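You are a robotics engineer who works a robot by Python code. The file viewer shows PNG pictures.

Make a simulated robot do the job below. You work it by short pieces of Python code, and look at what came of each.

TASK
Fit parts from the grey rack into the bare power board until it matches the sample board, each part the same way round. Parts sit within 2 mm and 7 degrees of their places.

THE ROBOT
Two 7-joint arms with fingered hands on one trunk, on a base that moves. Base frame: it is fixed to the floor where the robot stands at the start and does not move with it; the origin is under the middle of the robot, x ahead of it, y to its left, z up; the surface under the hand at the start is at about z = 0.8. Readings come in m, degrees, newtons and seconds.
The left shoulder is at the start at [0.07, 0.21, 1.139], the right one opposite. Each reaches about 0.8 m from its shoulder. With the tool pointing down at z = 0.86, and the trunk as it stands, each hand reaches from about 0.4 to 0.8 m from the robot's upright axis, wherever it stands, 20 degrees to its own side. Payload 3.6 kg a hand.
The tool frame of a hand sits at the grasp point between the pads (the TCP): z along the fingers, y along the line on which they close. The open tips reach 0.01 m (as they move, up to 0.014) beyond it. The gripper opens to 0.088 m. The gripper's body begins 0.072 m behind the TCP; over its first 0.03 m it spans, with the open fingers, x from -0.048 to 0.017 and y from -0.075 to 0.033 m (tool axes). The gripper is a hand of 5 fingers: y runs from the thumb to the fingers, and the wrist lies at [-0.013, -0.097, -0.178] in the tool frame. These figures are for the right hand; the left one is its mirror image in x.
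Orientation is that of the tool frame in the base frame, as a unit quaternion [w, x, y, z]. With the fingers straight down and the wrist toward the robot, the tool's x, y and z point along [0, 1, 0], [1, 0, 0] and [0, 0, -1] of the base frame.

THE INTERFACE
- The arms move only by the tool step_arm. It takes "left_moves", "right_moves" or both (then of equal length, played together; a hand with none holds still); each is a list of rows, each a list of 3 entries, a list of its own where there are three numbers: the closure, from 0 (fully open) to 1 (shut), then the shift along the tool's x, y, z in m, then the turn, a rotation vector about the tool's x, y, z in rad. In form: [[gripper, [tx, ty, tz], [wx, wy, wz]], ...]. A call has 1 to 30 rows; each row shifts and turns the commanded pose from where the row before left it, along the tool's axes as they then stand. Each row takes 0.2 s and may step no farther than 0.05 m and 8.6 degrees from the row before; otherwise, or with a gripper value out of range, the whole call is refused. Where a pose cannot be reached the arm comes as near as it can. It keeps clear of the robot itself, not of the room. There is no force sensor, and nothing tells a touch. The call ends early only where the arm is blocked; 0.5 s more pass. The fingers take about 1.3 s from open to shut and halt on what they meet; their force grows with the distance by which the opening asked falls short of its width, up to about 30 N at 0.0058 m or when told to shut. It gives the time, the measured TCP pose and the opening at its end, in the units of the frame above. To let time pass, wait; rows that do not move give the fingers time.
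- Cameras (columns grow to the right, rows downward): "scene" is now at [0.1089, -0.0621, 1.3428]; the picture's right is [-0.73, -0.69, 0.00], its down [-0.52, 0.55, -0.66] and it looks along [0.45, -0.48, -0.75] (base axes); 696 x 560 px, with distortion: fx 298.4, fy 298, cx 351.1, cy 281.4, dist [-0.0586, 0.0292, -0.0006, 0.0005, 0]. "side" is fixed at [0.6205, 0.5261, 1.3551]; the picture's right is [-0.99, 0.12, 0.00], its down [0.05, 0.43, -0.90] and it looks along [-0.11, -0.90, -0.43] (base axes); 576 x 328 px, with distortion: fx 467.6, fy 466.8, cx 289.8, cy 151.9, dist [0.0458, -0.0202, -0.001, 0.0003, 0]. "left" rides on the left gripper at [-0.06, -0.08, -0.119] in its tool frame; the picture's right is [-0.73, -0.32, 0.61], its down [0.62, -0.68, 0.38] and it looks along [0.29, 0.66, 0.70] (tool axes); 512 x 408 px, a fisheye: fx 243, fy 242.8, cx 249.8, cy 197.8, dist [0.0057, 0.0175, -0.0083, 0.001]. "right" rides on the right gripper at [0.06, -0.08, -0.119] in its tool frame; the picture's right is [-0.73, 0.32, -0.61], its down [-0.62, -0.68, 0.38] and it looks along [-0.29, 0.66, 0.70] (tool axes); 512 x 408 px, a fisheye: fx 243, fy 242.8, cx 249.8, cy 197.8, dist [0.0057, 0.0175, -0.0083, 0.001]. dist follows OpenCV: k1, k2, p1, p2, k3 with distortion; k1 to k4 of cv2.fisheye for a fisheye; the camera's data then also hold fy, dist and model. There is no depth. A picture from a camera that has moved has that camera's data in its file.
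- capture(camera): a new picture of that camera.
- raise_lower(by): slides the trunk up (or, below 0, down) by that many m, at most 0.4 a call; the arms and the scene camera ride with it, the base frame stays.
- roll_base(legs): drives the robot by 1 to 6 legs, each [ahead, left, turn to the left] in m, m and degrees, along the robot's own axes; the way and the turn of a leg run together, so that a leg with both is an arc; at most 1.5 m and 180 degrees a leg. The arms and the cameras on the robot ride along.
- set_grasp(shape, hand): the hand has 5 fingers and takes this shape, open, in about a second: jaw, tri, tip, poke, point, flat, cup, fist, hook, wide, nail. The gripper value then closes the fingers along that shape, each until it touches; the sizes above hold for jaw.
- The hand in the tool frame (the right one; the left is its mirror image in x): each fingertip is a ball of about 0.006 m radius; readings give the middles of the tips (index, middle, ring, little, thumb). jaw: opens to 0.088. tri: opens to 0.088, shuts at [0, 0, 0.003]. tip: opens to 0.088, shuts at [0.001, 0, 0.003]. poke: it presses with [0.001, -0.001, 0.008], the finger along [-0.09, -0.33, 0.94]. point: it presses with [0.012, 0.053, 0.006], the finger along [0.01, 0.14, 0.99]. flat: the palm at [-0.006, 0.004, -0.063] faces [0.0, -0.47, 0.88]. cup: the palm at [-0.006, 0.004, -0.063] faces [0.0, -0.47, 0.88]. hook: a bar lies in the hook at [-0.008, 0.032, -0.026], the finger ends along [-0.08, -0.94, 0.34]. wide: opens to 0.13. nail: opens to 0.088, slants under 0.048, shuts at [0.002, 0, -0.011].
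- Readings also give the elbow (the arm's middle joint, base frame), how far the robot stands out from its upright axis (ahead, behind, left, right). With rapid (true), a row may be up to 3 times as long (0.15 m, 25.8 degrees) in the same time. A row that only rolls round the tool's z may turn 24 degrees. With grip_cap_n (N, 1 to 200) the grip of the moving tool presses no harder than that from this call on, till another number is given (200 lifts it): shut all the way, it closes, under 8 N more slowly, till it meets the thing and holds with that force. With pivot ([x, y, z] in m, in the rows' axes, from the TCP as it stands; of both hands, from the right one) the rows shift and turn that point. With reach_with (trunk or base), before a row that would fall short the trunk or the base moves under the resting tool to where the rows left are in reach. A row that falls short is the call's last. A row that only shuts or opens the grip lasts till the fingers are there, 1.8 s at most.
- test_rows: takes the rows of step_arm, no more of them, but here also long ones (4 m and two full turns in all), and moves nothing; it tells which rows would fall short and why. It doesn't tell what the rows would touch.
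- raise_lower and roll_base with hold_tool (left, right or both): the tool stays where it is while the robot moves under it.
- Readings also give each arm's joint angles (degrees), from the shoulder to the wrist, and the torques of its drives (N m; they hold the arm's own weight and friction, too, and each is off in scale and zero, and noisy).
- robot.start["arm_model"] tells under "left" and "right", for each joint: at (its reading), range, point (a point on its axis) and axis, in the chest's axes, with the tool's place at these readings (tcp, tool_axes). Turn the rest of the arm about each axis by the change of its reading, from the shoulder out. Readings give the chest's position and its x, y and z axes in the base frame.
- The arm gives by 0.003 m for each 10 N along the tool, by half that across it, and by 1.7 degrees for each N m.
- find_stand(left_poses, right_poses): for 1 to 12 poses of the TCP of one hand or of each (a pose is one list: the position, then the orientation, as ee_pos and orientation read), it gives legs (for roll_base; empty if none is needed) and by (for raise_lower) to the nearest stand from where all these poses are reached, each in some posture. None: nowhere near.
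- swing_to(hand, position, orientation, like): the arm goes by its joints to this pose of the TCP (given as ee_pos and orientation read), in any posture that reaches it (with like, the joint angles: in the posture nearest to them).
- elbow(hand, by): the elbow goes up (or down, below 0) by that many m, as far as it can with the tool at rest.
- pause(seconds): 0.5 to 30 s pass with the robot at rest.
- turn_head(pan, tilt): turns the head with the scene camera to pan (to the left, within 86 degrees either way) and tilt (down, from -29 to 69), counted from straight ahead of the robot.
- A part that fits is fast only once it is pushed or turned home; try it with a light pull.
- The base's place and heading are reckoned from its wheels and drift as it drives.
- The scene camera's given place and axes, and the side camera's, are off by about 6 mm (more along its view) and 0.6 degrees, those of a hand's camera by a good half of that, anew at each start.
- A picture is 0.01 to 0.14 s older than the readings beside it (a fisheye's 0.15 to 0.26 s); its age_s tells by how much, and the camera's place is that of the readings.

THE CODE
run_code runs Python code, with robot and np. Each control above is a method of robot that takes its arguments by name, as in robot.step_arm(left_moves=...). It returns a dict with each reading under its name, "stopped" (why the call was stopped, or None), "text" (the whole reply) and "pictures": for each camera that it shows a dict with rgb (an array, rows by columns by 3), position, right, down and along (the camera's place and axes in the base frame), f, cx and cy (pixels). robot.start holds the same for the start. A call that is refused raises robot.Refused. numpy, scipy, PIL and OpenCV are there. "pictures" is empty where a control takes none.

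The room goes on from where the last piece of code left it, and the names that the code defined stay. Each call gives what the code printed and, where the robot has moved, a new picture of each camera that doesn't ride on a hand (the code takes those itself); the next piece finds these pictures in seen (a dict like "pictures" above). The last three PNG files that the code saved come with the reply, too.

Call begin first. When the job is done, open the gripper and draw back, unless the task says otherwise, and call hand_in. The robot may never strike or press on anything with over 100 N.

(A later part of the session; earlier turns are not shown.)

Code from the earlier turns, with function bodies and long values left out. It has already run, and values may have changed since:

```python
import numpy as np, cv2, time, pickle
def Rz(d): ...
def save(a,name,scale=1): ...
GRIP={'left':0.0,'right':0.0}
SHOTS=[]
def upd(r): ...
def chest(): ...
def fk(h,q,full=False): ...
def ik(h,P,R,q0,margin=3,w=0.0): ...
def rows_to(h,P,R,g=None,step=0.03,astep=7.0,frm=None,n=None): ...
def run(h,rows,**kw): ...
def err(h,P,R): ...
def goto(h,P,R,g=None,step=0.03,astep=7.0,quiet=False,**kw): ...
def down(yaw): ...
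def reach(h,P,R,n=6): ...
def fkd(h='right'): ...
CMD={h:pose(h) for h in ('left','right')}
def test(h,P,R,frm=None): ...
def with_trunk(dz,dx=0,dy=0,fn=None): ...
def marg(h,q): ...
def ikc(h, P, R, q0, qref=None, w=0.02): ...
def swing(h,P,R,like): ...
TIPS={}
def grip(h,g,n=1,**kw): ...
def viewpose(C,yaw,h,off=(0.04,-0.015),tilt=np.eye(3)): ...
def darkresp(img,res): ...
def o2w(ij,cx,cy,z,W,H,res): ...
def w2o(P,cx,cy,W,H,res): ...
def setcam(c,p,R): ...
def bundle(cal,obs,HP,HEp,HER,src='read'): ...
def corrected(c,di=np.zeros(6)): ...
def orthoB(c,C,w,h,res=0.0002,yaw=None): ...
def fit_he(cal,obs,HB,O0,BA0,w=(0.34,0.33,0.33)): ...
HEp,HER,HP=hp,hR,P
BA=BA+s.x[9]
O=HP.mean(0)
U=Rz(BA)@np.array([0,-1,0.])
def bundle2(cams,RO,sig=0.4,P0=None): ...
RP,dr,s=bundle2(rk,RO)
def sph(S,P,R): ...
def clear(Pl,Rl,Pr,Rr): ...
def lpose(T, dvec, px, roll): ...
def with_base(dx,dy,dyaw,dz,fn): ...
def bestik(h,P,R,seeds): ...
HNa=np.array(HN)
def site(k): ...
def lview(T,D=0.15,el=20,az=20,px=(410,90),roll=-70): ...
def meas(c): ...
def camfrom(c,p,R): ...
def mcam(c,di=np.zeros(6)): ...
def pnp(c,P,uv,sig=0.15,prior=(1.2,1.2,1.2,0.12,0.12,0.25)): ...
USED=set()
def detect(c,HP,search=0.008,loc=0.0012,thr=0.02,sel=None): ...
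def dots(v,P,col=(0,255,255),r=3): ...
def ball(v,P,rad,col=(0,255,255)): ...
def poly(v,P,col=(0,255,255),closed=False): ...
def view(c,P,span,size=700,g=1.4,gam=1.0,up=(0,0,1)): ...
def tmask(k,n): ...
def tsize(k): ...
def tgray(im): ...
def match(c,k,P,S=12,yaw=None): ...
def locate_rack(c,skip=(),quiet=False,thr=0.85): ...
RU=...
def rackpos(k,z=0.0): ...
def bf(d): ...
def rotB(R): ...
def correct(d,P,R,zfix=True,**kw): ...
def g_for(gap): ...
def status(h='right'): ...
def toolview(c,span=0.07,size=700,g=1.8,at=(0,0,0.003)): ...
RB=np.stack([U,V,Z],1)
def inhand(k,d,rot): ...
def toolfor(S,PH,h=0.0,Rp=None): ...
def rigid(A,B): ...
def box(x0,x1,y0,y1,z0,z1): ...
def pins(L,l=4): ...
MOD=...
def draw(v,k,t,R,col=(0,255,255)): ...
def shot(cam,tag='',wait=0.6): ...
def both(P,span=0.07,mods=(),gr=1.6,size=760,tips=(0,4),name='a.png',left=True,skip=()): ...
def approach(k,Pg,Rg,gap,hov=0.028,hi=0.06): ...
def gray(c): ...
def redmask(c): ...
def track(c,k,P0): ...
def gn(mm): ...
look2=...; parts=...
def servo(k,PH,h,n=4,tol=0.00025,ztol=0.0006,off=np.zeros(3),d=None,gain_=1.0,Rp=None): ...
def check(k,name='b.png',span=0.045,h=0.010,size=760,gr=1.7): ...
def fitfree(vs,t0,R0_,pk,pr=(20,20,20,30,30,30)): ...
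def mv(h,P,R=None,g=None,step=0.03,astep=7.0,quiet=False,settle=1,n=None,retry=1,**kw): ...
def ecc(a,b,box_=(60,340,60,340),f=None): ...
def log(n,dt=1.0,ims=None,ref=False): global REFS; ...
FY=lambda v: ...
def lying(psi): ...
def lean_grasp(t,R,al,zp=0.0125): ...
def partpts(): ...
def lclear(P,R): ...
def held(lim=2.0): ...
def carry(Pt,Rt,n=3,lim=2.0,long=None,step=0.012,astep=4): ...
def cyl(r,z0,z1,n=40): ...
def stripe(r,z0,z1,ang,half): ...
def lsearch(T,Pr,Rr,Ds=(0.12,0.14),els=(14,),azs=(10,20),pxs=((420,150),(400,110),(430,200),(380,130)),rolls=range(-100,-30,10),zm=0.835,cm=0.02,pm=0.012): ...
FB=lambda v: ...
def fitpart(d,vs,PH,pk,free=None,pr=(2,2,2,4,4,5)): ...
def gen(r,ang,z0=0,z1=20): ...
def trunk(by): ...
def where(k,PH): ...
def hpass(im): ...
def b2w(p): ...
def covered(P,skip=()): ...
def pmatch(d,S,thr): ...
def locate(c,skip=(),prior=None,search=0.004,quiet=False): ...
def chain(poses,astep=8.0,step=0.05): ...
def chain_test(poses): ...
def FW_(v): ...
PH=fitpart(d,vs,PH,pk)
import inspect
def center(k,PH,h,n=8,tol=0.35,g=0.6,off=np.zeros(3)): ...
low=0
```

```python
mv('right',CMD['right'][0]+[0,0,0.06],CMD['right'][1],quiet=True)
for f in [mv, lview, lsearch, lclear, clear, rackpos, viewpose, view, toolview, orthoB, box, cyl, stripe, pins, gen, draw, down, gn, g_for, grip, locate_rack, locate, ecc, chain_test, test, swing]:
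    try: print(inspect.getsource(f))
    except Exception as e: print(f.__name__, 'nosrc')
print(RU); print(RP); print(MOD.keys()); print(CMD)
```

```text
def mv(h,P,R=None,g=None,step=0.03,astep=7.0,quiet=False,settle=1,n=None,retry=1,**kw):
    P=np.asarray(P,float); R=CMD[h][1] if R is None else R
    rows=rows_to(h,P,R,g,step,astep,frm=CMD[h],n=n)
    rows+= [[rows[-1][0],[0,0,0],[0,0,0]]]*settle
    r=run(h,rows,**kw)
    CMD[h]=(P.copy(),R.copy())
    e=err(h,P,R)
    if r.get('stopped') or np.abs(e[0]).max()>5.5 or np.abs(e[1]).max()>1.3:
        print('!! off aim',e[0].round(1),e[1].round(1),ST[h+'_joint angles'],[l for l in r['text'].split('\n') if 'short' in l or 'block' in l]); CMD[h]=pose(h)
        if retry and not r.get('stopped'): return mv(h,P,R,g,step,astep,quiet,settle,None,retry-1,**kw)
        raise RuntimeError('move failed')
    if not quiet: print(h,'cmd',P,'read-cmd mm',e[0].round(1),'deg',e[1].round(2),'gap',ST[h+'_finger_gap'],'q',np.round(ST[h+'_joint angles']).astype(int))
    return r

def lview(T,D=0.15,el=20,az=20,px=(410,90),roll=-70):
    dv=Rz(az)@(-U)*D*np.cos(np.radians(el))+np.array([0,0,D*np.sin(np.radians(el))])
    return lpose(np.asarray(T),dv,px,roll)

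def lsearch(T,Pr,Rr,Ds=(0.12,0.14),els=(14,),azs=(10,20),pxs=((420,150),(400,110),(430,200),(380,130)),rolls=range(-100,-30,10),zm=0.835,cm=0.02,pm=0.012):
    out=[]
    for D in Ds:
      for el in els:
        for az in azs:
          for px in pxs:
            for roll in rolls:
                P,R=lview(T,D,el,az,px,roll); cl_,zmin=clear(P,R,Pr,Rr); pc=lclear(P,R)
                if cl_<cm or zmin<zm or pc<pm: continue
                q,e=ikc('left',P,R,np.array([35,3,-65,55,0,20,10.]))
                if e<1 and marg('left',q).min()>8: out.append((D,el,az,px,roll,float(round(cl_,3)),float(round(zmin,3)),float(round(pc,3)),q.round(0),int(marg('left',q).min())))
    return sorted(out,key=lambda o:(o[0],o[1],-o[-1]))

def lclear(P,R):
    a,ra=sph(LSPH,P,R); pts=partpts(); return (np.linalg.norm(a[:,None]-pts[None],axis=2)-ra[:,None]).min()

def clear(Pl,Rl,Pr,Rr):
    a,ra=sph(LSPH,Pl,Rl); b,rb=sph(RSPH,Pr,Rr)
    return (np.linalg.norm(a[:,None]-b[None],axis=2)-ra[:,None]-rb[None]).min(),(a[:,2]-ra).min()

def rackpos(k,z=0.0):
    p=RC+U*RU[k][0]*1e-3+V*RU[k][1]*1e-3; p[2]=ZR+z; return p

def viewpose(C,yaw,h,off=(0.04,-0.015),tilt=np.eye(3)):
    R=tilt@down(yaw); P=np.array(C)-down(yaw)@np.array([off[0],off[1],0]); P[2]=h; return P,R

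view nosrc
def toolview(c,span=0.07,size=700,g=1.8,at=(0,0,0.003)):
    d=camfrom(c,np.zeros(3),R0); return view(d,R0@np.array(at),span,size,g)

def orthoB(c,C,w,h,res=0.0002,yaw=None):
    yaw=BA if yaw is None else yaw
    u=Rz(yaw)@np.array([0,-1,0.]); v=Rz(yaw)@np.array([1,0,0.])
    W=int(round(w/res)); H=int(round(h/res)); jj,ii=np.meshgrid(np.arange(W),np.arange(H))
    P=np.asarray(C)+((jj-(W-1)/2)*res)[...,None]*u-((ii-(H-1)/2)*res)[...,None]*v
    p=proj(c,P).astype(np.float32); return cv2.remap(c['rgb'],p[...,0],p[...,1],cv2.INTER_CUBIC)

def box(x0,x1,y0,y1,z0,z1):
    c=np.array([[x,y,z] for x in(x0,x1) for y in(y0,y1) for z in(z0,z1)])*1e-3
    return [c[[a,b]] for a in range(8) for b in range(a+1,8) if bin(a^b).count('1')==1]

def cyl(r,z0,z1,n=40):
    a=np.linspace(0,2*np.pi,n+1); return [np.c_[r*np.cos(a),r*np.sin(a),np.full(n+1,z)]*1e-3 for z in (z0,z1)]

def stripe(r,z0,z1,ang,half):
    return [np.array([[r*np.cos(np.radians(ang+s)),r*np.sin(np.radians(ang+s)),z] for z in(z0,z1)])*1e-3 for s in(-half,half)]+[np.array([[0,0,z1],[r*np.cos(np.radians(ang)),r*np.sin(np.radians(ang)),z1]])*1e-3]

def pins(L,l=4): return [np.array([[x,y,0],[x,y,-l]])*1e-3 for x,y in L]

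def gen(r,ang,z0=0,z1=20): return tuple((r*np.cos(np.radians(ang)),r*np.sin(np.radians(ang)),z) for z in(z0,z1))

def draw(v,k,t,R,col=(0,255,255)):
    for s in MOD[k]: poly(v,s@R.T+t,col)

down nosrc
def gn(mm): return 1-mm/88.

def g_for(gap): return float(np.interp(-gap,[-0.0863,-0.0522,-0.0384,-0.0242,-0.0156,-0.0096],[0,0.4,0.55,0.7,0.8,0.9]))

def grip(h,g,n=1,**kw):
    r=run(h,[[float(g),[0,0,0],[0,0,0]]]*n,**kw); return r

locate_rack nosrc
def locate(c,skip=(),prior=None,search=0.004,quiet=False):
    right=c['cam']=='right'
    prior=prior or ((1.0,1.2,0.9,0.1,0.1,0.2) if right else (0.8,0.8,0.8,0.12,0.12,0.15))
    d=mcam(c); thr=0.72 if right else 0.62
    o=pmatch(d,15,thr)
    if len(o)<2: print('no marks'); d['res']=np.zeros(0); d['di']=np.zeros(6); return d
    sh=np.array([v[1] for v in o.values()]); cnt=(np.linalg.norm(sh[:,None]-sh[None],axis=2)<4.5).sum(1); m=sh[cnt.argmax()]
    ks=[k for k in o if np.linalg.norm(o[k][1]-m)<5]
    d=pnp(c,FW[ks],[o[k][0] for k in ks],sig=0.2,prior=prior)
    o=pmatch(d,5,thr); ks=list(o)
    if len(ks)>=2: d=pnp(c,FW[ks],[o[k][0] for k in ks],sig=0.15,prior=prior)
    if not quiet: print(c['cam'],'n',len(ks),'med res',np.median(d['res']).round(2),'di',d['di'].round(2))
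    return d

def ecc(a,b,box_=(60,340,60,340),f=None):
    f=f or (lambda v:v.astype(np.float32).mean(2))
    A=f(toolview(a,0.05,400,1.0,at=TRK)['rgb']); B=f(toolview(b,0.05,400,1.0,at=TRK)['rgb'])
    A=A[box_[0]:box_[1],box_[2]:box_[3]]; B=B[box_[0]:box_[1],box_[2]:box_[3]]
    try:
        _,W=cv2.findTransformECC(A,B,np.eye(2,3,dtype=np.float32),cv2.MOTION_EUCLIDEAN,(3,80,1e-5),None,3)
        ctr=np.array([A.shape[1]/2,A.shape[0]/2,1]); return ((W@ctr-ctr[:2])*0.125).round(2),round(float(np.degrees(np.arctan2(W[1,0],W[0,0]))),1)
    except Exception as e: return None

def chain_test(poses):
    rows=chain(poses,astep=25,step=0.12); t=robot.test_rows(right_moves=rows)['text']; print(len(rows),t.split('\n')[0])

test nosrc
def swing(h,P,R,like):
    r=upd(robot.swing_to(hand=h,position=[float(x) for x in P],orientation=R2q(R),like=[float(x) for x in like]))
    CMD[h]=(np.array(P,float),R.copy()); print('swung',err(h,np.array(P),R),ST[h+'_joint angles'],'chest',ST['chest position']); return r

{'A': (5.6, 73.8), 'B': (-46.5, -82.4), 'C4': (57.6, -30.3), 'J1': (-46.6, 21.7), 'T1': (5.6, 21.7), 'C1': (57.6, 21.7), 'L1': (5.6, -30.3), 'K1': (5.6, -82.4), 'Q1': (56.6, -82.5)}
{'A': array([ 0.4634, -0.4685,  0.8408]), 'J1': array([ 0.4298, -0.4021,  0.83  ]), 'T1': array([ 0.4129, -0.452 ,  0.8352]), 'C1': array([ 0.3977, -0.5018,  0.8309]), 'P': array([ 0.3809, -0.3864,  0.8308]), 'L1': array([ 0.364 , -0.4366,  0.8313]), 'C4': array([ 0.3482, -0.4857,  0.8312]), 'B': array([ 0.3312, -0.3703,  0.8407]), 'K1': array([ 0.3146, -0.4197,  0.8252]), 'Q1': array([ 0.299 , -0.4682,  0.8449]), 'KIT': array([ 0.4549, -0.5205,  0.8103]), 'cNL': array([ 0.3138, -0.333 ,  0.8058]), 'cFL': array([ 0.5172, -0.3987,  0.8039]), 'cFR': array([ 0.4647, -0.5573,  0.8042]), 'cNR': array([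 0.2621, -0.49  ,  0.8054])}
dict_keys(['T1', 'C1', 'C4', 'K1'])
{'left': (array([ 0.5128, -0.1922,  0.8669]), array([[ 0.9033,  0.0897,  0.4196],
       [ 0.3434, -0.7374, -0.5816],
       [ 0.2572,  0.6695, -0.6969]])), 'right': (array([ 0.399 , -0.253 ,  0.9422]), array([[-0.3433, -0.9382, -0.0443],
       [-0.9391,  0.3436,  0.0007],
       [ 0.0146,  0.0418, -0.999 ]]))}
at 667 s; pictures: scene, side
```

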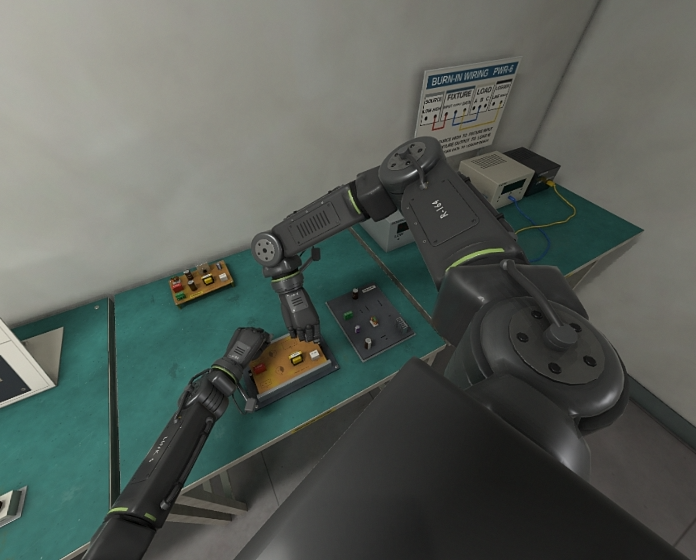

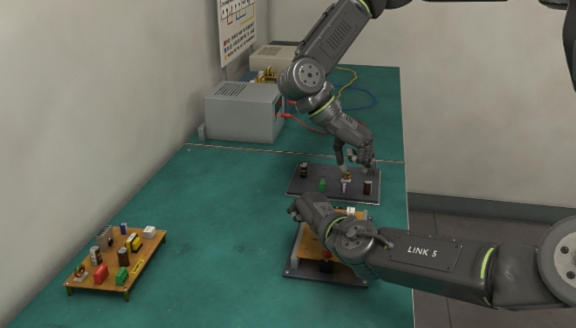

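```python
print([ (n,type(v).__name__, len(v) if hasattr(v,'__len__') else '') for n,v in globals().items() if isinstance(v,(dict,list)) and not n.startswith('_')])
Pl,Rl=CMD['left']; mv('left',Pl+[0,0,0.05]-U*0.03,Rl); mv('left',Pl+[0,0,0.07]-U*0.12,Rl)
Pq=rackpos('Q1',0.11); Rq=down(BA+90)
P0,R0_=CMD['right']
chain_test([(P0+[0,0,0.01],down(BA+135)),(Pq,Rq),(rackpos('Q1',0.03),Rq)])
```

```text
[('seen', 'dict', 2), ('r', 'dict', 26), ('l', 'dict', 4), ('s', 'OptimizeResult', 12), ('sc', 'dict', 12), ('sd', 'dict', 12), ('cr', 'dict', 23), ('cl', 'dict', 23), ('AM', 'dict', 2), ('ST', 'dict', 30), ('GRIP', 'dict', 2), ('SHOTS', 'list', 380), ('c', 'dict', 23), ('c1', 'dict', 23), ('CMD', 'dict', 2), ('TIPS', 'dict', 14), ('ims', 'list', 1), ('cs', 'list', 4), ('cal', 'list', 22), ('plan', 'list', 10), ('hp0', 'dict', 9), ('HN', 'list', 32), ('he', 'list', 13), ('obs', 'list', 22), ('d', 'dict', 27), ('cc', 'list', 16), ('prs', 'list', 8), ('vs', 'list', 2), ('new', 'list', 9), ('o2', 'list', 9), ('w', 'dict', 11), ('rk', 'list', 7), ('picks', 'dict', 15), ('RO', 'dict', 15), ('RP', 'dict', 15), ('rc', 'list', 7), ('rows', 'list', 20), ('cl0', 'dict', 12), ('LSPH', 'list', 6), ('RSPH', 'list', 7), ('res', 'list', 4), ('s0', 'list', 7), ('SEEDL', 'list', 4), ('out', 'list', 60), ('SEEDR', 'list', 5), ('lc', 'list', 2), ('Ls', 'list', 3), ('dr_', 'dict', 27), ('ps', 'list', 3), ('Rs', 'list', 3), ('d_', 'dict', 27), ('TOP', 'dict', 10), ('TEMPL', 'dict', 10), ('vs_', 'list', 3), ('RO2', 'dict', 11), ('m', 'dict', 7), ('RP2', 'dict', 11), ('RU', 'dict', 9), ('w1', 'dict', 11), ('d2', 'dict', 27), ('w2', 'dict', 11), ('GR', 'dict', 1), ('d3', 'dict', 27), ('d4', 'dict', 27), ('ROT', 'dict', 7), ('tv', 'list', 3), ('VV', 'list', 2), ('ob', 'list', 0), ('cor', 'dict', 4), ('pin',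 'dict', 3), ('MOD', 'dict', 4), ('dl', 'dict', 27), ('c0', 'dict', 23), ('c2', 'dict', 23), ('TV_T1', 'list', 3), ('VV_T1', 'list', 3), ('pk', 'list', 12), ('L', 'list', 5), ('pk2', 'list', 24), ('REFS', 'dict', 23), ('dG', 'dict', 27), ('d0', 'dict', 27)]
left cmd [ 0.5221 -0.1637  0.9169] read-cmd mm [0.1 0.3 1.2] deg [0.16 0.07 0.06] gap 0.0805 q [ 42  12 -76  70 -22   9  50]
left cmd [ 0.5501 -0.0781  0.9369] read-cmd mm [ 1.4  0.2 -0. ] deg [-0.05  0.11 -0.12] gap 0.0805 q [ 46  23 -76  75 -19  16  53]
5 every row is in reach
at 670 s; pictures: scene, side
```

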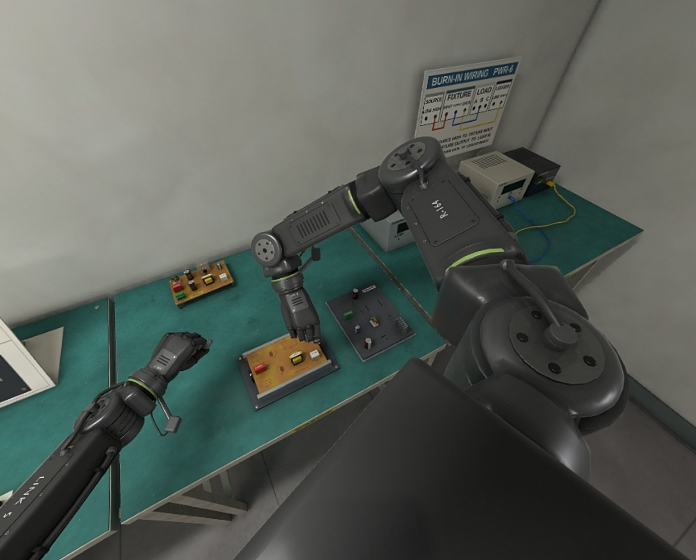

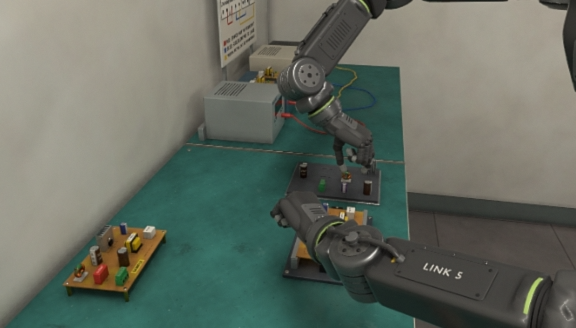

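```python
mv('right',P0+[0,0,0.01],down(BA+135),g=g_for(0.05)); mv('right',Pq,Rq)
Q=rackpos('Q1',0.017)
VQ=[]
for off,h in [((0,0),0.065),((0.045,-0.035),0.065),((0.075,-0.085),0.065)]:
    P=rackpos('Q1',h)-Rq@np.array([off[0],off[1],0])
    print(P); test('right',P,Rq)
```

```text
right cmd [ 0.399  -0.253   0.9522] read-cmd mm [ 0.5  1.1 -1.8] deg [0.11 0.03 0.07] gap 0.0532 q [  92   61 -122  100  129  -59 -100]
right cmd [ 0.299  -0.4682  0.9203] read-cmd mm [-0.2  0.2 -2.5] deg [0.   0.   0.28] gap 0.0532 q [  85   98 -122   94  135  -53 -105]
[ 0.299  -0.4682  0.8753]
[ 0.3526 -0.4489  0.8753]
[ 0.3967 -0.4107  0.8753]
at 675 s; pictures: scene, side
```

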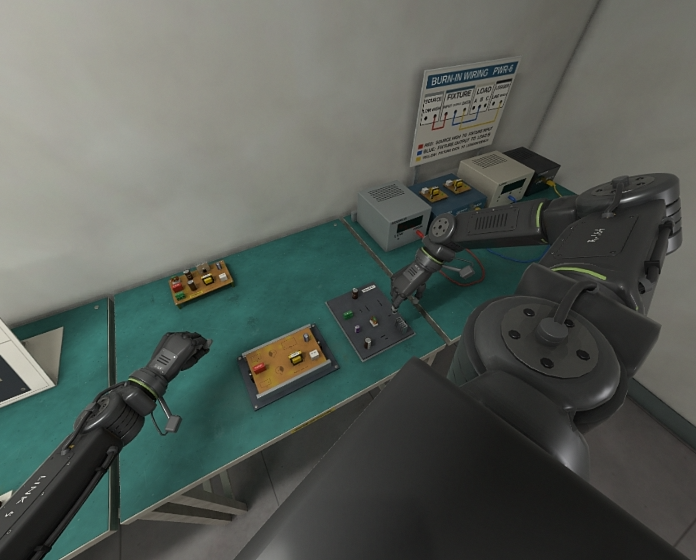

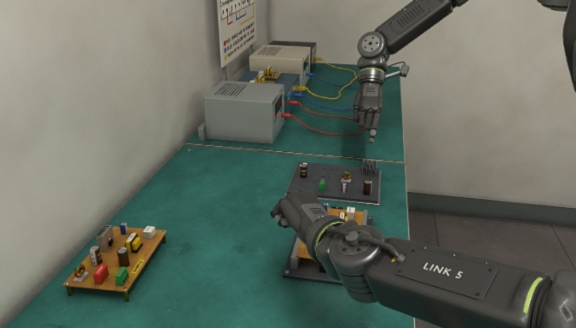

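```python
VQ=[]
for off,h in [((0.06,-0.08),0.06),((0.06,-0.01),0.06),((0,0),0.06)]:
    P=rackpos('Q1',h)-Rq@np.array([off[0],off[1],0])
    mv('right',P,Rq,quiet=True)
    d=locate_rack(shot('right','Q1')); VQ.append(d)
vq=[view(d,Q,0.06,600,1.8) for d in VQ]
# sample views for comparison
print([(i,s.get('tag')) for i,s in enumerate(SHOTS)][:70])
save(np.hstack([v['rgb'] for v in vq]),'a.png')
```

```text
rack ['A', 'B', 'P', 'Q1'] [0.48 0.17 0.06 0.1 ] di [ 0.53  0.91 -0.95  0.02  0.02  0.07]
rack ['B', 'P', 'Q1', 'KIT'] [0.04 0.06 0.01 0.09] di [-0.01  0.23 -1.47  0.    0.01 -0.  ]
rack ['B', 'KIT'] [0.09 0.13] di [ 0.65  0.54 -1.28  0.01  0.01  0.04]
[(0, 'rack'), (1, 'rack'), (2, 'rack'), (3, 'board'), (4, 'board'), (5, 'handtri'), (6, 'handtri'), (7, 'handtip'), (8, 'handtip'), (9, 'sample'), (10, 'sample'), (11, 'sample'), (12, 'sample'), (13, 'cal'), (14, 'cal'), (15, 'cal'), (16, 'cal'), (17, 'cal'), (18, 'cal'), (19, 'cal'), (20, 'cal'), (21, 'cal'), (22, 'cal'), (23, 'cal'), (24, 'cal'), (25, 'cal'), (26, 'cal'), (27, 'cal'), (28, 'cal'), (29, 'cal'), (30, 'cal'), (31, 'cal'), (32, 'cal'), (33, 'cal'), (34, 'cal'), (35, 'rack'), (36, 'rack'), (37, 'rack'), (38, 'rack'), (39, 'rack'), (40, 'rack'), (41, 'rack'), (42, ''), (43, 'lcal'), (44, 'lcal'), (45, 'fing'), (46, 'fing'), (47, 'T1'), (48, 'T1'), (49, 'T1'), (50, 'T1'), (51, 'T1'), (52, 'T1'), (53, 'T1'), (54, 'T1'), (55, 'drop'), (56, 'drop'), (57, 'drop'), (58, 'drop'), (59, 'drop'), (60, 'drop'), (61, ''), (62, ''), (63, ''), (64, ''), (65, ''), (66, ''), (67, ''), (68, ''), (69, '')]
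at 680 s; pictures: scene, side, a.png
```

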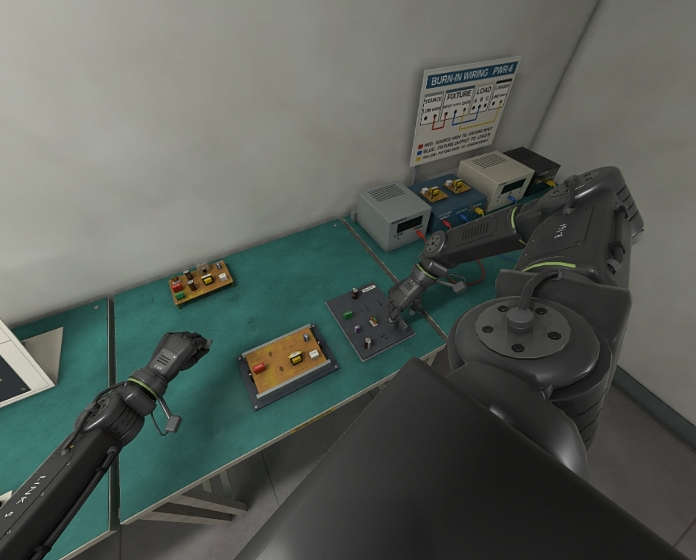

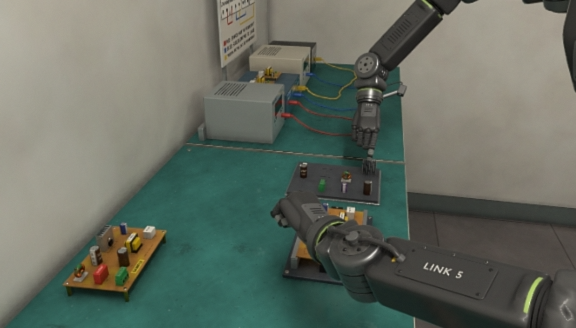

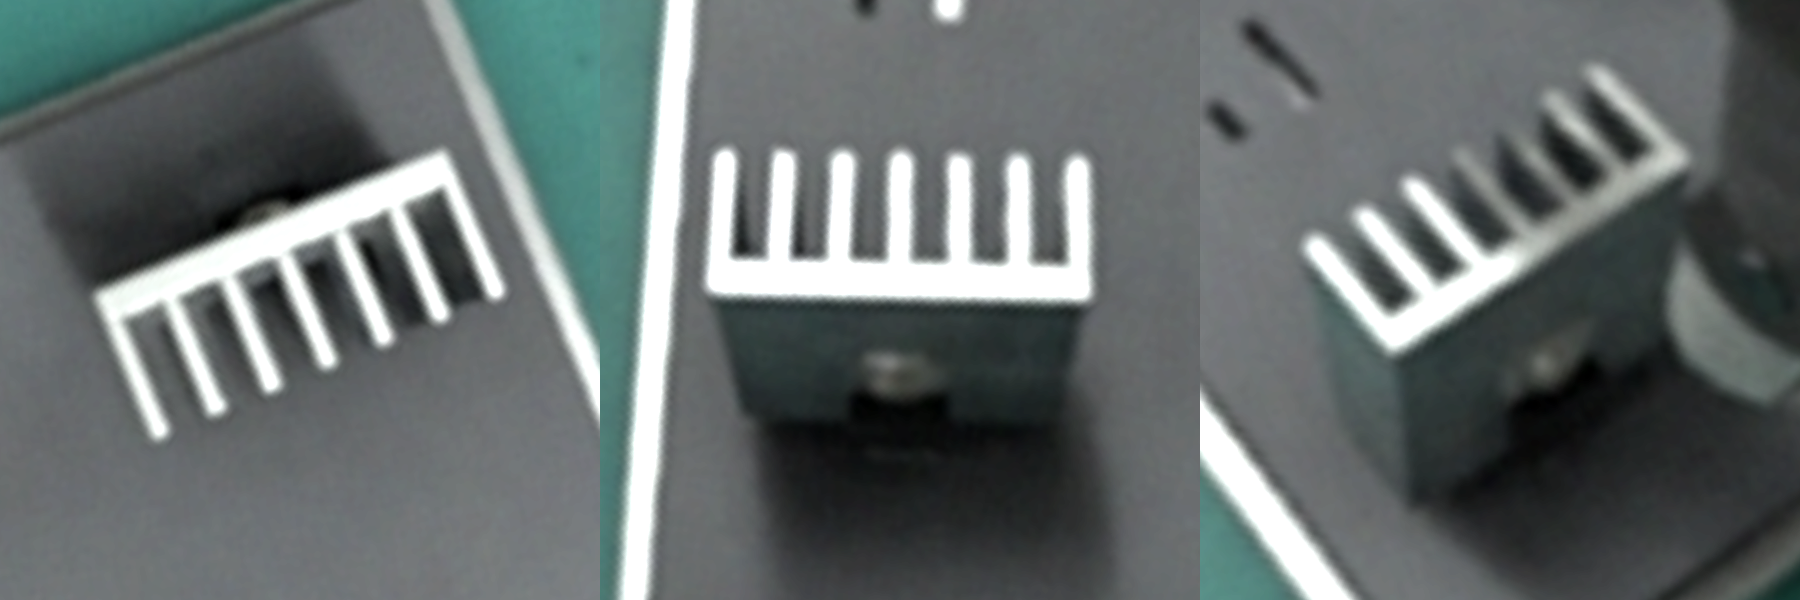

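```python
ims=[]
for d in VQ:
    im=orthoB(d,rackpos('Q1',0.0346),0.04,0.05,res=0.0001); im=np.ascontiguousarray(im)
    for x in range(0,400,50): cv2.line(im,(x,0),(x,12),(255,0,0),1)
    for y in range(0,500,50): cv2.line(im,(0,y),(12,y),(255,0,0),1)
    cv2.drawMarker(im,(200,250),(255,0,0),cv2.MARKER_CROSS,14,1); ims.append(im)
    g=im.astype(float).mean(2)
    print('col profile',g[100:400].mean(0)[100:300:5].round(0).astype(int).tolist())
save(np.hstack(ims),'a.png')
print(TIPS.keys()); print({k_:np.round(np.array(v)*1000,1).tolist() for k_,v in TIPS.items() if 'tri' in str(k_)})
print(((HP[HNa=='Q1']-site('Q1'))@RB*1000).round(2), bf(site('Q1')-O))
ims=[]
for i in (9,10,11,12):
    ims.append(cv2.resize(SHOTS[i]['rgb'],None,fx=1.6,fy=1.6,interpolation=cv2.INTER_CUBIC))
save(np.vstack([np.hstack(ims[:2]),np.hstack(ims[2:])]),'b.png')
```

```text
col profile [57, 56, 56, 55, 53, 57, 70, 76, 73, 71, 70, 69, 69, 69, 68, 68, 68, 66, 66, 65, 62, 65, 65, 65, 69, 76, 78, 89, 130, 153, 146, 142, 143, 130, 84, 35, 20, 20, 20, 23]
col profile [63, 63, 62, 61, 64, 73, 86, 96, 101, 102, 102, 101, 101, 99, 99, 98, 98, 98, 98, 98, 93, 97, 97, 96, 94, 91, 95, 122, 166, 206, 225, 227, 214, 176, 113, 55, 28, 28, 31, 31]
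col profile [64, 63, 63, 63, 63, 66, 70, 74, 76, 75, 74, 72, 70, 69, 68, 66, 64, 61, 60, 59, 59, 58, 58, 58, 57, 57, 61, 72, 91, 110, 123, 127, 123, 107, 81, 53, 34, 29, 31, 32]
dict_keys([('tri', 0.0), ('tri', 0.4), ('tri', 0.55), ('tri', 0.7), ('tri', 0.8), ('tri', 0.9), ('tri', 1.0), ('tip', 0.0), ('tip', 0.4), ('tip', 0.55), ('tip', 0.7), ('tip', 0.8), ('tip', 0.9), ('tip', 1.0)])
Traceback (most recent call last):
  File "code94", line 10, in <module>
    print(TIPS.keys()); print({k_:np.round(np.array(v)*1000,1).tolist() for k_,v in TIPS.items() if 'tri' in str(k_)})
                                           ~~~~~~~~^^^
ValueError: setting an array element with a sequence. The requested array has an inhomogeneous shape after 1 dimensions. The detected shape was (2,) + inhomogeneous part.
at 680 s; pictures: a.png
```

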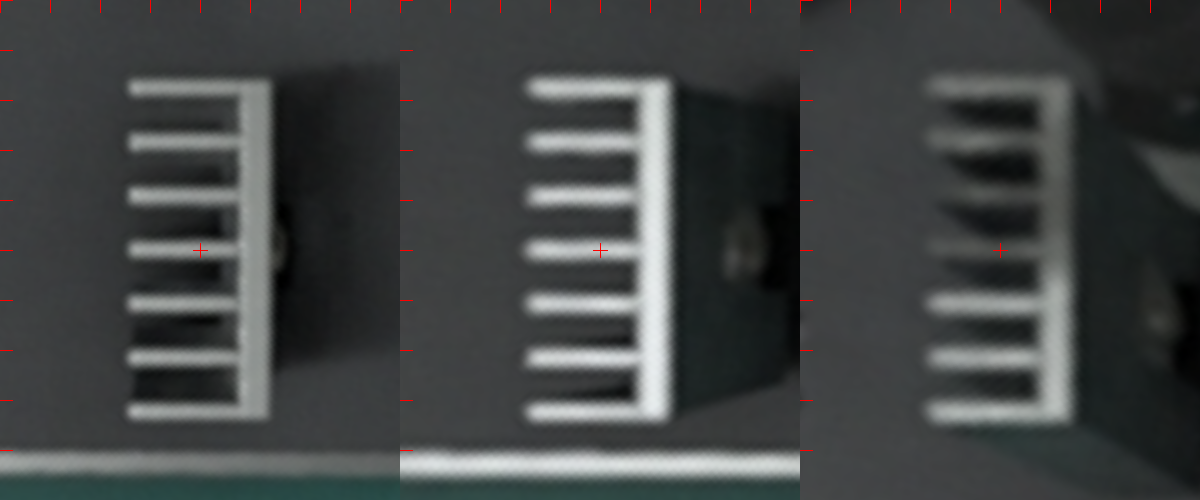

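```python
for k_ in [('tri',0.7),('tri',0.8),('tri',0.9),('tip',0.8)]: print(k_,TIPS[k_])
print(((HP[HNa=='Q1']-site('Q1'))@RB*1000).round(2), bf(site('Q1')-O))
for k_ in ['L1','C1','J1','C2','C3','T1','C4','K1']: print(k_,bf(site(k_)-O),((HP[HNa==k_]-site(k_))@RB*1000).round(2)[:,:2].tolist())
ims=[]
for i in (9,10,11,12):
    ims.append(cv2.resize(SHOTS[i]['rgb'],None,fx=1.6,fy=1.6,interpolation=cv2.INTER_CUBIC))
save(np.vstack([np.hstack(ims[:2]),np.hstack(ims[2:])]),'b.png')
```

```text
('tri', 0.7) (0.0242, array([[ 0.0076,  0.0194,  0.0039],
       [-0.0075,  0.0201,  0.0023],
       [-0.021 , -0.0064, -0.0464],
       [-0.0309, -0.0069, -0.0523],
       [ 0.0002, -0.02  ,  0.0031]]))
('tri', 0.8) (0.0156, array([[ 0.0073,  0.0139,  0.0028],
       [-0.007 ,  0.0145,  0.0028],
       [-0.021 , -0.0064, -0.0464],
       [-0.0309, -0.0069, -0.0523],
       [-0.0004, -0.0135,  0.0027]]))
('tri', 0.9) (0.0096, array([[ 0.0074,  0.0105,  0.0026],
       [-0.0071,  0.0097,  0.0028],
       [-0.021 , -0.0064, -0.0464],
       [-0.0309, -0.0069, -0.0523],
       [-0.0004, -0.0098,  0.0019]]))
('tip', 0.8) (0.0149, array([[ 0.0015,  0.0116,  0.0033],
       [-0.0072, -0.0029, -0.0399],
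       [-0.021 , -0.0057, -0.0469],
       [-0.0308, -0.0072, -0.0521],
       [ 0.0004, -0.0107,  0.0019]]))
[[-13.02   2.28  -0.  ]
 [ 13.02   2.3   -0.  ]
 [ -2.54  -2.3   -0.  ]
 [  0.06  -2.24  -0.  ]
 [  2.49  -2.26  -0.  ]] [22.2  28.99  0.  ]
L1 [-63.79  36.8    0.  ] [[-5.01, 4.4], [4.94, 4.48], [-4.98, -4.46], [5.01, -4.48]]
C1 [-63.81  -0.21   0.  ] [[-11.25, 0.01], [11.25, -0.01]]
J1 [-63.81 -36.17   0.  ] [[-7.58, -0.01], [-0.01, 0.01], [7.58, -0.01]]
C2 [-23.79  29.76   0.  ] [[-3.71, -0.02], [3.71, 0.02]]
C3 [-23.87 -20.25   0.  ] [[-3.73, 0.01], [3.73, -0.01]]
T1 [ 22.16 -14.3    0.  ] [[-4.98, 10.0], [0.01, 10.01], [5.01, 10.01], [-10.0, -9.98], [-5.01, -9.96], [-0.03, -9.98], [5.0, -9.98], [10.0, -10.01]]
C4 [66.26 23.85  0.  ] [[0.0, 2.46], [-0.0, -2.46]]
K1 [ 64.19 -28.34   0.  ] [[-6.0, 4.97], [-1.98, 4.99], [-5.99, -4.97], [6.0, -4.99]]
at 680 s; pictures: b.png
```

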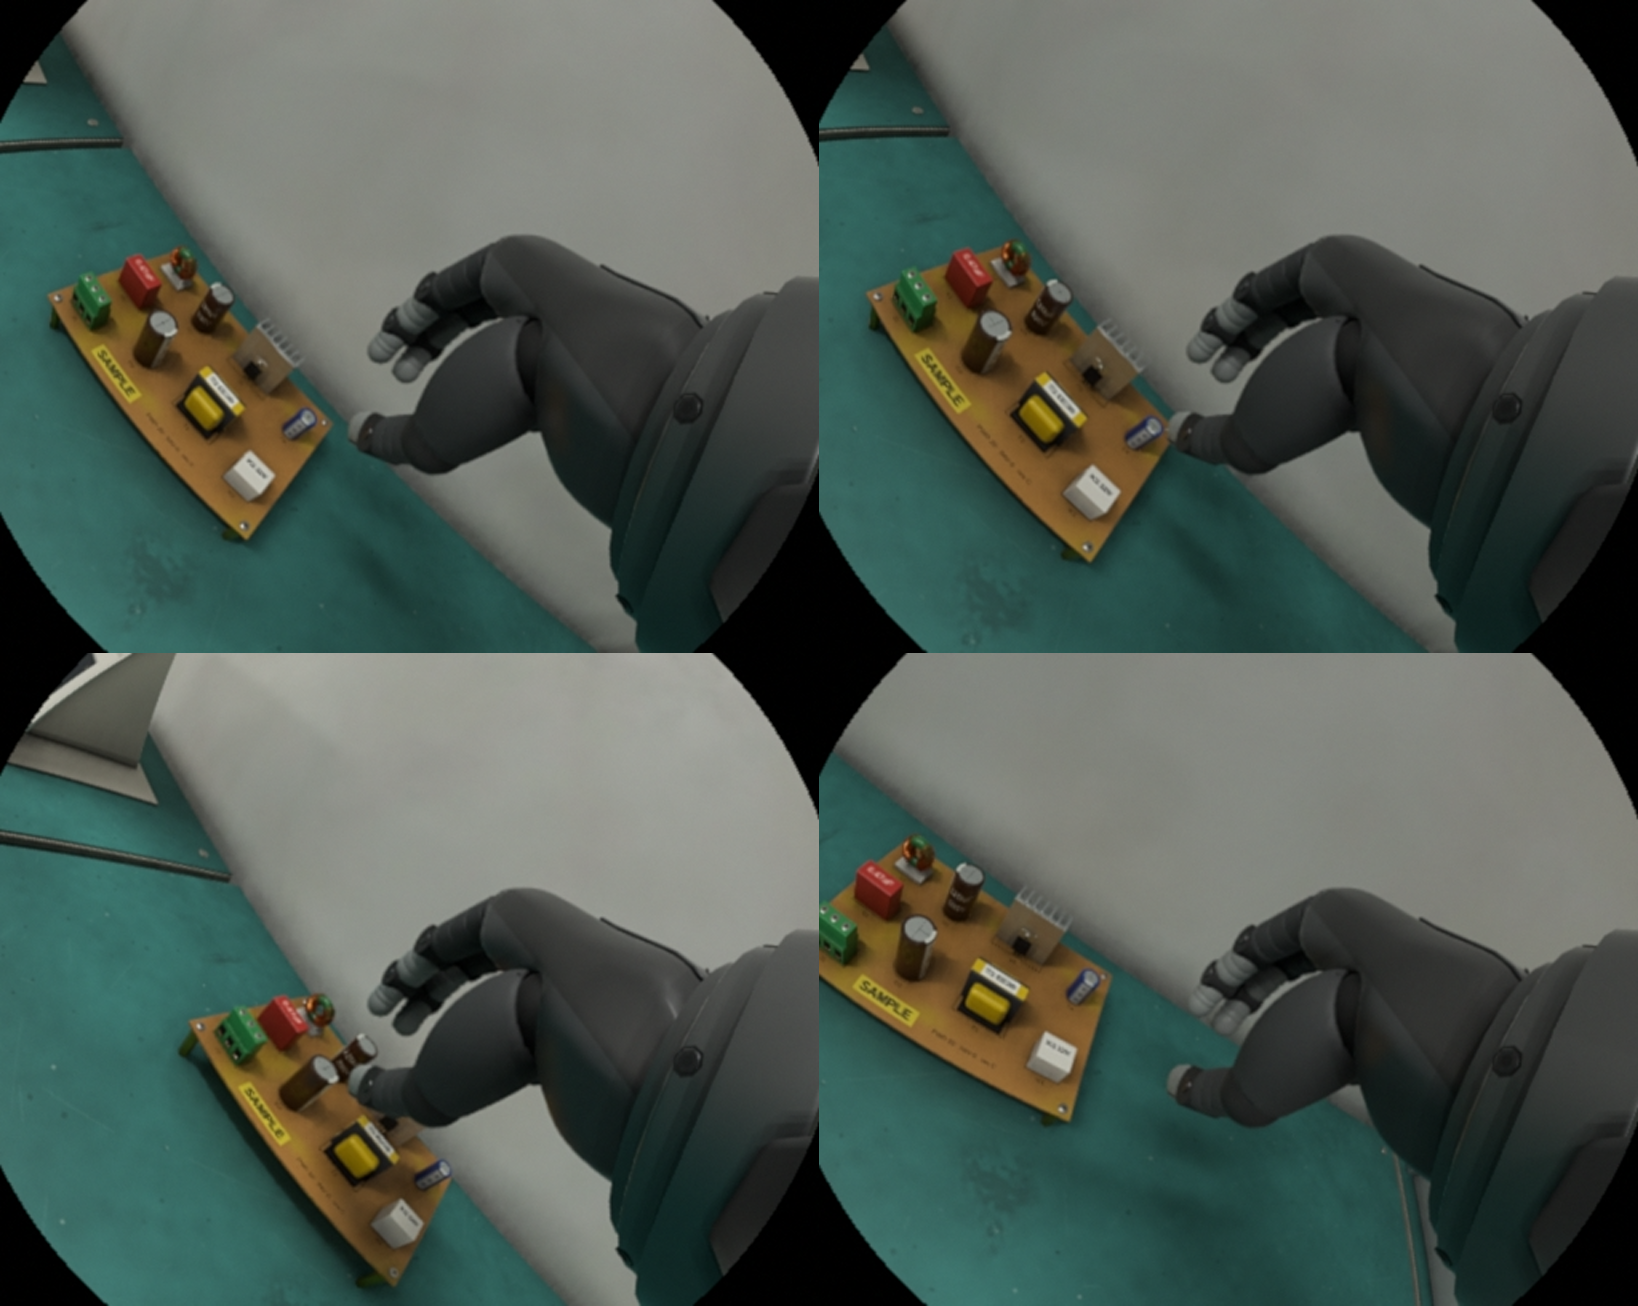

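```python
k='Q1'
y0=0.76
MOD['Q1']=box(-17,17,y0,y0+14,0,34.6)+[np.array([[-17,y0+3,34.6],[17,y0+3,34.6]])*1e-3]+box(-5,5,y0-4.5,y0,4,13)+pins([(-13,2.28),(13,2.28),(-2.54,-2.28),(0,-2.28),(2.54,-2.28)])
mv('right',rackpos('Q1',0.09),Rq,quiet=True)
upd(robot.set_grasp(shape='tri',hand='right')); GRIP['right']=0
Pg=rackpos('Q1',0.0285+0.004); Rg=down(BA+90)
print(Pg)
d=approach('Q1',Pg,Rg,0.027,hov=0.022,hi=0.055)
def inhandQ(d): 
    t=rackpos('Q1')+U*0.00776
    return d['R'].T@(t-d['P']), d['R'].T@Rz(90)@RB
PH=inhandQ(d); t,R=parts(d,PH)
v=view(d,rackpos('Q1',0.02),0.07,800,1.8); raw=v['rgb'].copy(); draw(v,'Q1',t,R); save(np.hstack([raw,v['rgb']]),'a.png'); status()
```

```text
[ 0.299  -0.4682  0.8428]
right cmd [ 0.299  -0.4682  0.8978] read-cmd mm [ 2.1  1.7 -1.5] deg [ 0.11 -0.02  0.28] gap 0.0373 q [  68   94 -111   91  142  -49 -111]
rack ['B', 'KIT'] [0.08 0.07] di [ 0.59 -0.15 -1.22 -0.    0.01  0.03]
  correct by [  1.06  -1.56 -13.06] [ 0.04 -0.02 -0.18]
  correct by [ 0.08  0.67 -6.59] [-0.01 -0.01 -0.13]
rack ['B', 'KIT'] [0.07 0.09] di [ 0.3   0.2  -1.63  0.    0.01  0.06]
left over [-0.76 -0.05 -0.57] [-0.03 -0.    0.18]
gap 0.0275 tips [[6.8, 20.6, 3.4], [-7.8, 20.3, 3.5], [0.2, -20.5, 2.8]]
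at 689 s; pictures: scene, side, a.png
```

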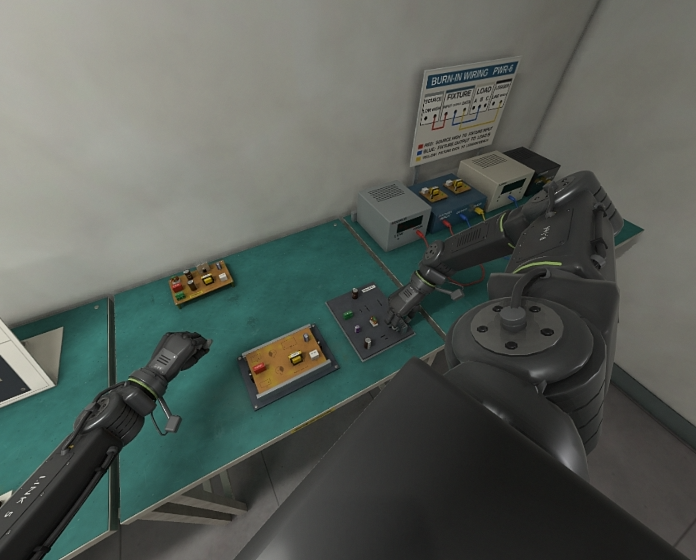

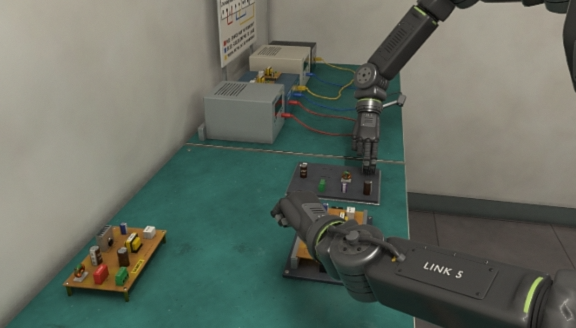

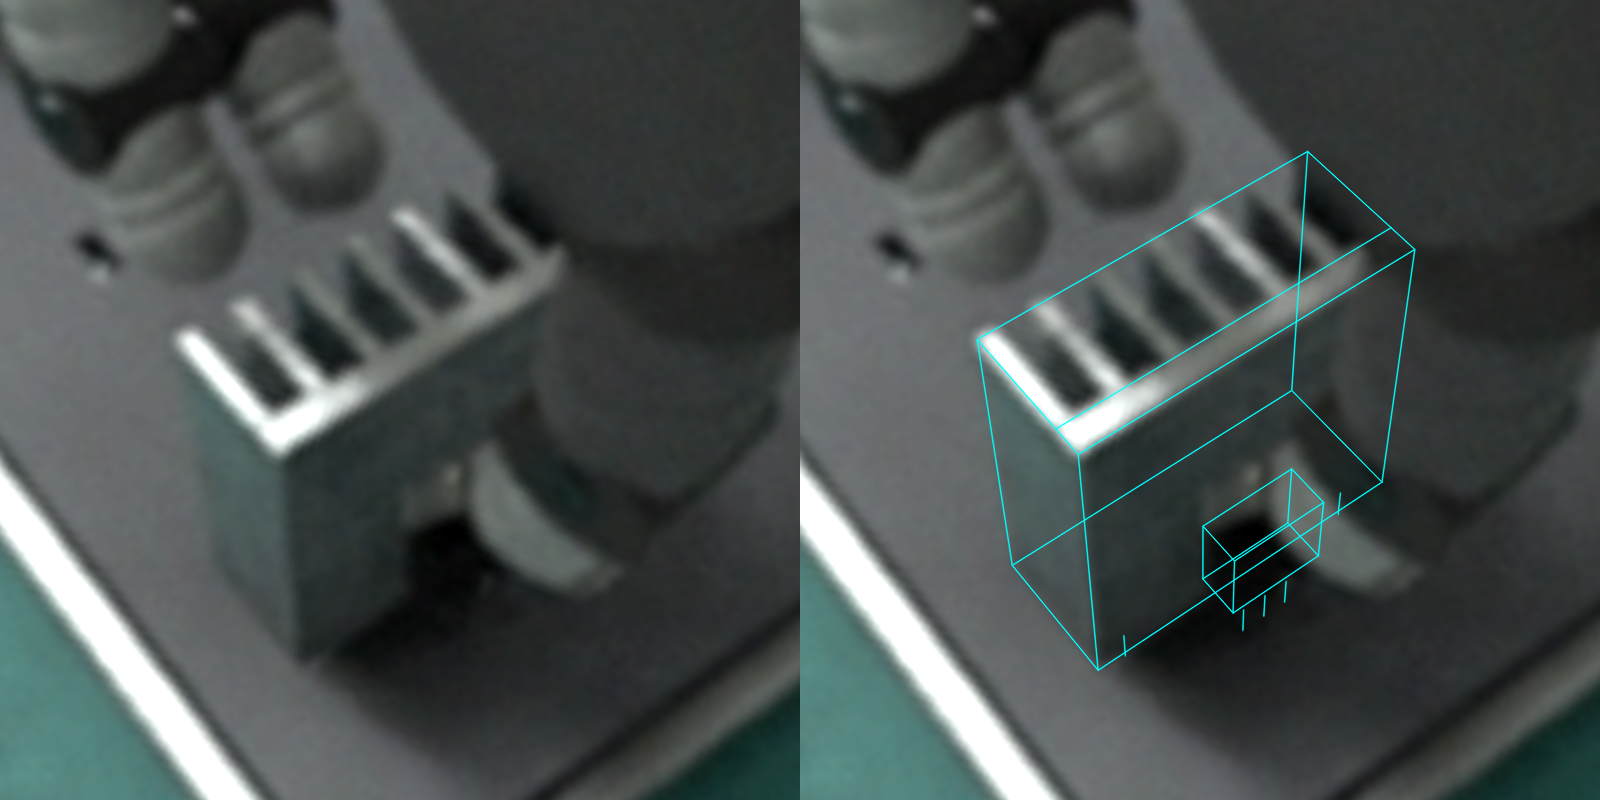

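```python
correct(d,Pg,Rg,step=0.002)
d=locate_rack(shot('right',k)); print('left over',bf(d['P']-Pg),rotB(d['R']@Rg.T))
PH=inhandQ(d); dG=d
FEAT=None; TRK=(0,0,0.006)
REFS=d
grip('right',gn(19),2); grip('right',gn(12.6),2)
ims=[toolview(d,0.06,500,2.2,at=(0,0,0.012))['rgb']]
log(4,1.0)
ims.append(toolview(SHOTS[-1],0.06,500,2.2,at=(0,0,0.012))['rgb'])
mv('right',CMD['right'][0]+[0,0,0.0028],CMD['right'][1],step=0.001,quiet=True)
log(4,1.0)
ims.append(toolview(SHOTS[-1],0.06,500,2.2,at=(0,0,0.012))['rgb'])
save(np.hstack(ims),'a.png')
```

```text
correct by [0.76 0.05 0.57] [ 0.03  0.   -0.18]
rack ['B', 'KIT'] [0.08 0.12] di [ 0.55  0.41 -1.4   0.01  0.02 -0.01]
left over [ 0.19 -0.01  0.2 ] [-0.07 -0.03 -0.37]
693.8 0.0137 [[6.9, 11.4, 3.0], [-7.5, 11.9, 1.7], [-0.7, -11.2, 2.3]] (array([-0.09, -0.56]), -2.7)
694.8 0.0133 [[6.5, 11.6, 2.5], [-6.6, 12.8, 2.8], [-0.2, -12.3, 2.6]] (array([0.47, 0.05]), -3.3)
695.8 0.0133 [[6.5, 11.1, 3.0], [-6.9, 12.6, 3.1], [1.1, -11.3, 1.8]] (array([-0.14, -0.1 ]), -2.3)
696.8 0.0111 [[6.9, 10.7, 3.4], [-6.9, 12.6, 3.1], [0.5, -13.3, 3.0]] (array([0.44, 0.41]), -2.2)
699.2 0.0133 [[7.8, 12.4, 3.7], [-7.9, 13.7, 3.2], [0.1, -12.9, 2.2]] (array([0.52, 0.96]), -3.1)
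700.2 0.0141 [[6.8, 10.9, 3.4], [-7.2, 11.7, 3.7], [0.1, -12.9, 2.2]] (array([0.33, 0.69]), -2.1)
701.2 0.0117 [[6.8, 10.9, 3.4], [-7.2, 11.7, 3.7], [0.1, -12.9, 2.2]] (array([0.04, 0.73]), -2.2)
702.2 0.0103 [[8.2, 10.9, 4.3], [-6.7, 13.5, 3.7], [-0.1, -13.2, 2.9]] (array([0.7 , 1.56]), -4.0)
at 702 s; pictures: scene, side, a.png
```

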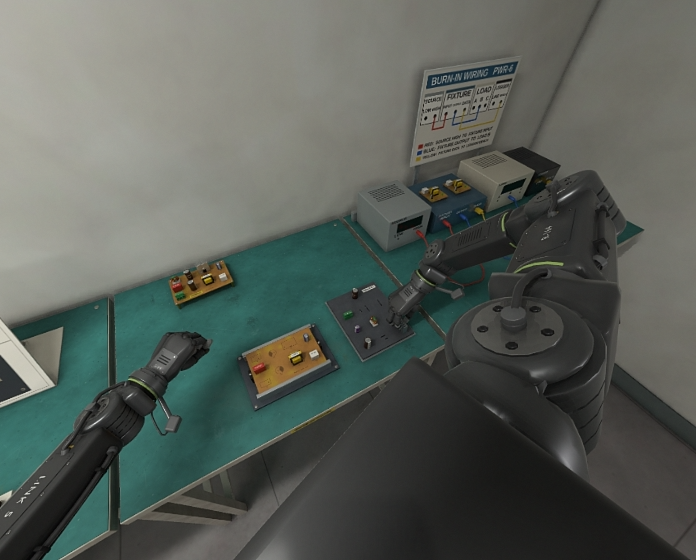

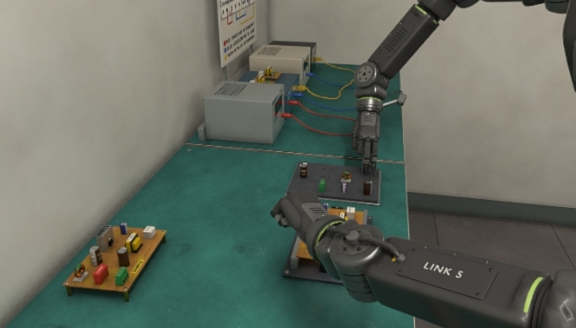

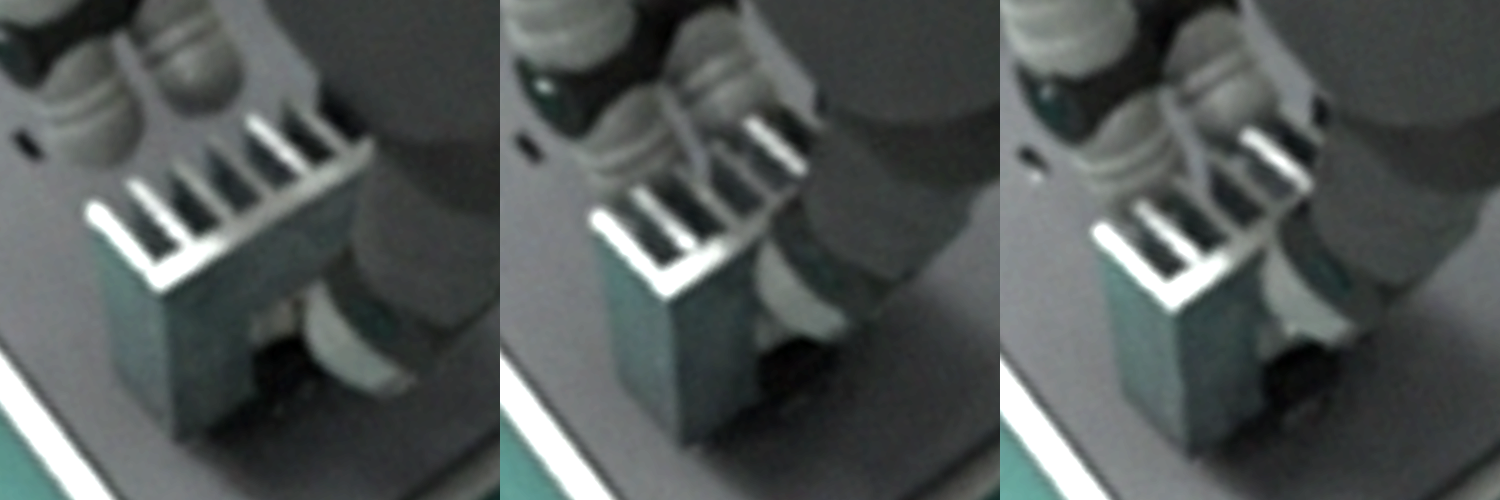

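```python
ims=[]
log(6,1.0)
ims.append(toolview(SHOTS[-1],0.06,500,2.2,at=(0,0,0.012))['rgb'])
log(4,1.0)
ims.append(toolview(SHOTS[-1],0.06,500,2.2,at=(0,0,0.012))['rgb'])
save(np.hstack(ims),'a.png')
```

```text
703.2 0.0103 [[8.2, 10.9, 4.3], [-6.7, 13.5, 3.7], [-0.1, -13.2, 2.9]] (array([0.74, 1.63]), -3.9)
704.2 0.0103 [[8.2, 10.9, 4.3], [-6.7, 13.5, 3.7], [-0.1, -13.2, 2.9]] (array([0.74, 1.62]), -3.9)
705.2 0.0103 [[8.2, 10.9, 4.3], [-6.7, 13.5, 3.7], [-0.1, -13.2, 2.9]] (array([0.74, 1.63]), -3.9)
706.2 0.0103 [[8.2, 10.9, 4.3], [-6.7, 13.5, 3.7], [-0.1, -13.2, 2.9]] (array([0.74, 1.63]), -3.9)
707.2 0.0103 [[8.2, 10.9, 4.3], [-6.7, 13.5, 3.7], [-0.1, -13.2, 2.9]] (array([0.75, 1.64]), -3.9)
708.2 0.0103 [[8.2, 10.9, 4.3], [-6.7, 13.5, 3.7], [-0.1, -13.2, 2.9]] (array([0.74, 1.63]), -3.9)
709.2 0.0103 [[8.2, 10.9, 4.3], [-6.7, 13.5, 3.7], [-0.1, -13.2, 2.9]] (array([0.74, 1.63]), -3.9)
710.2 0.0103 [[8.2, 10.9, 4.3], [-6.7, 13.5, 3.7], [-0.1, -13.2, 2.9]] (array([0.75, 1.63]), -3.9)
711.2 0.0103 [[8.2, 10.9, 4.3], [-6.7, 13.5, 3.7], [-0.1, -13.2, 2.9]] (array([0.75, 1.64]), -3.9)
712.2 0.0103 [[8.2, 10.9, 4.3], [-6.7, 13.5, 3.7], [-0.1, -13.2, 2.9]] (array([0.74, 1.64]), -3.9)
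at 712 s; pictures: scene, side, a.png
```

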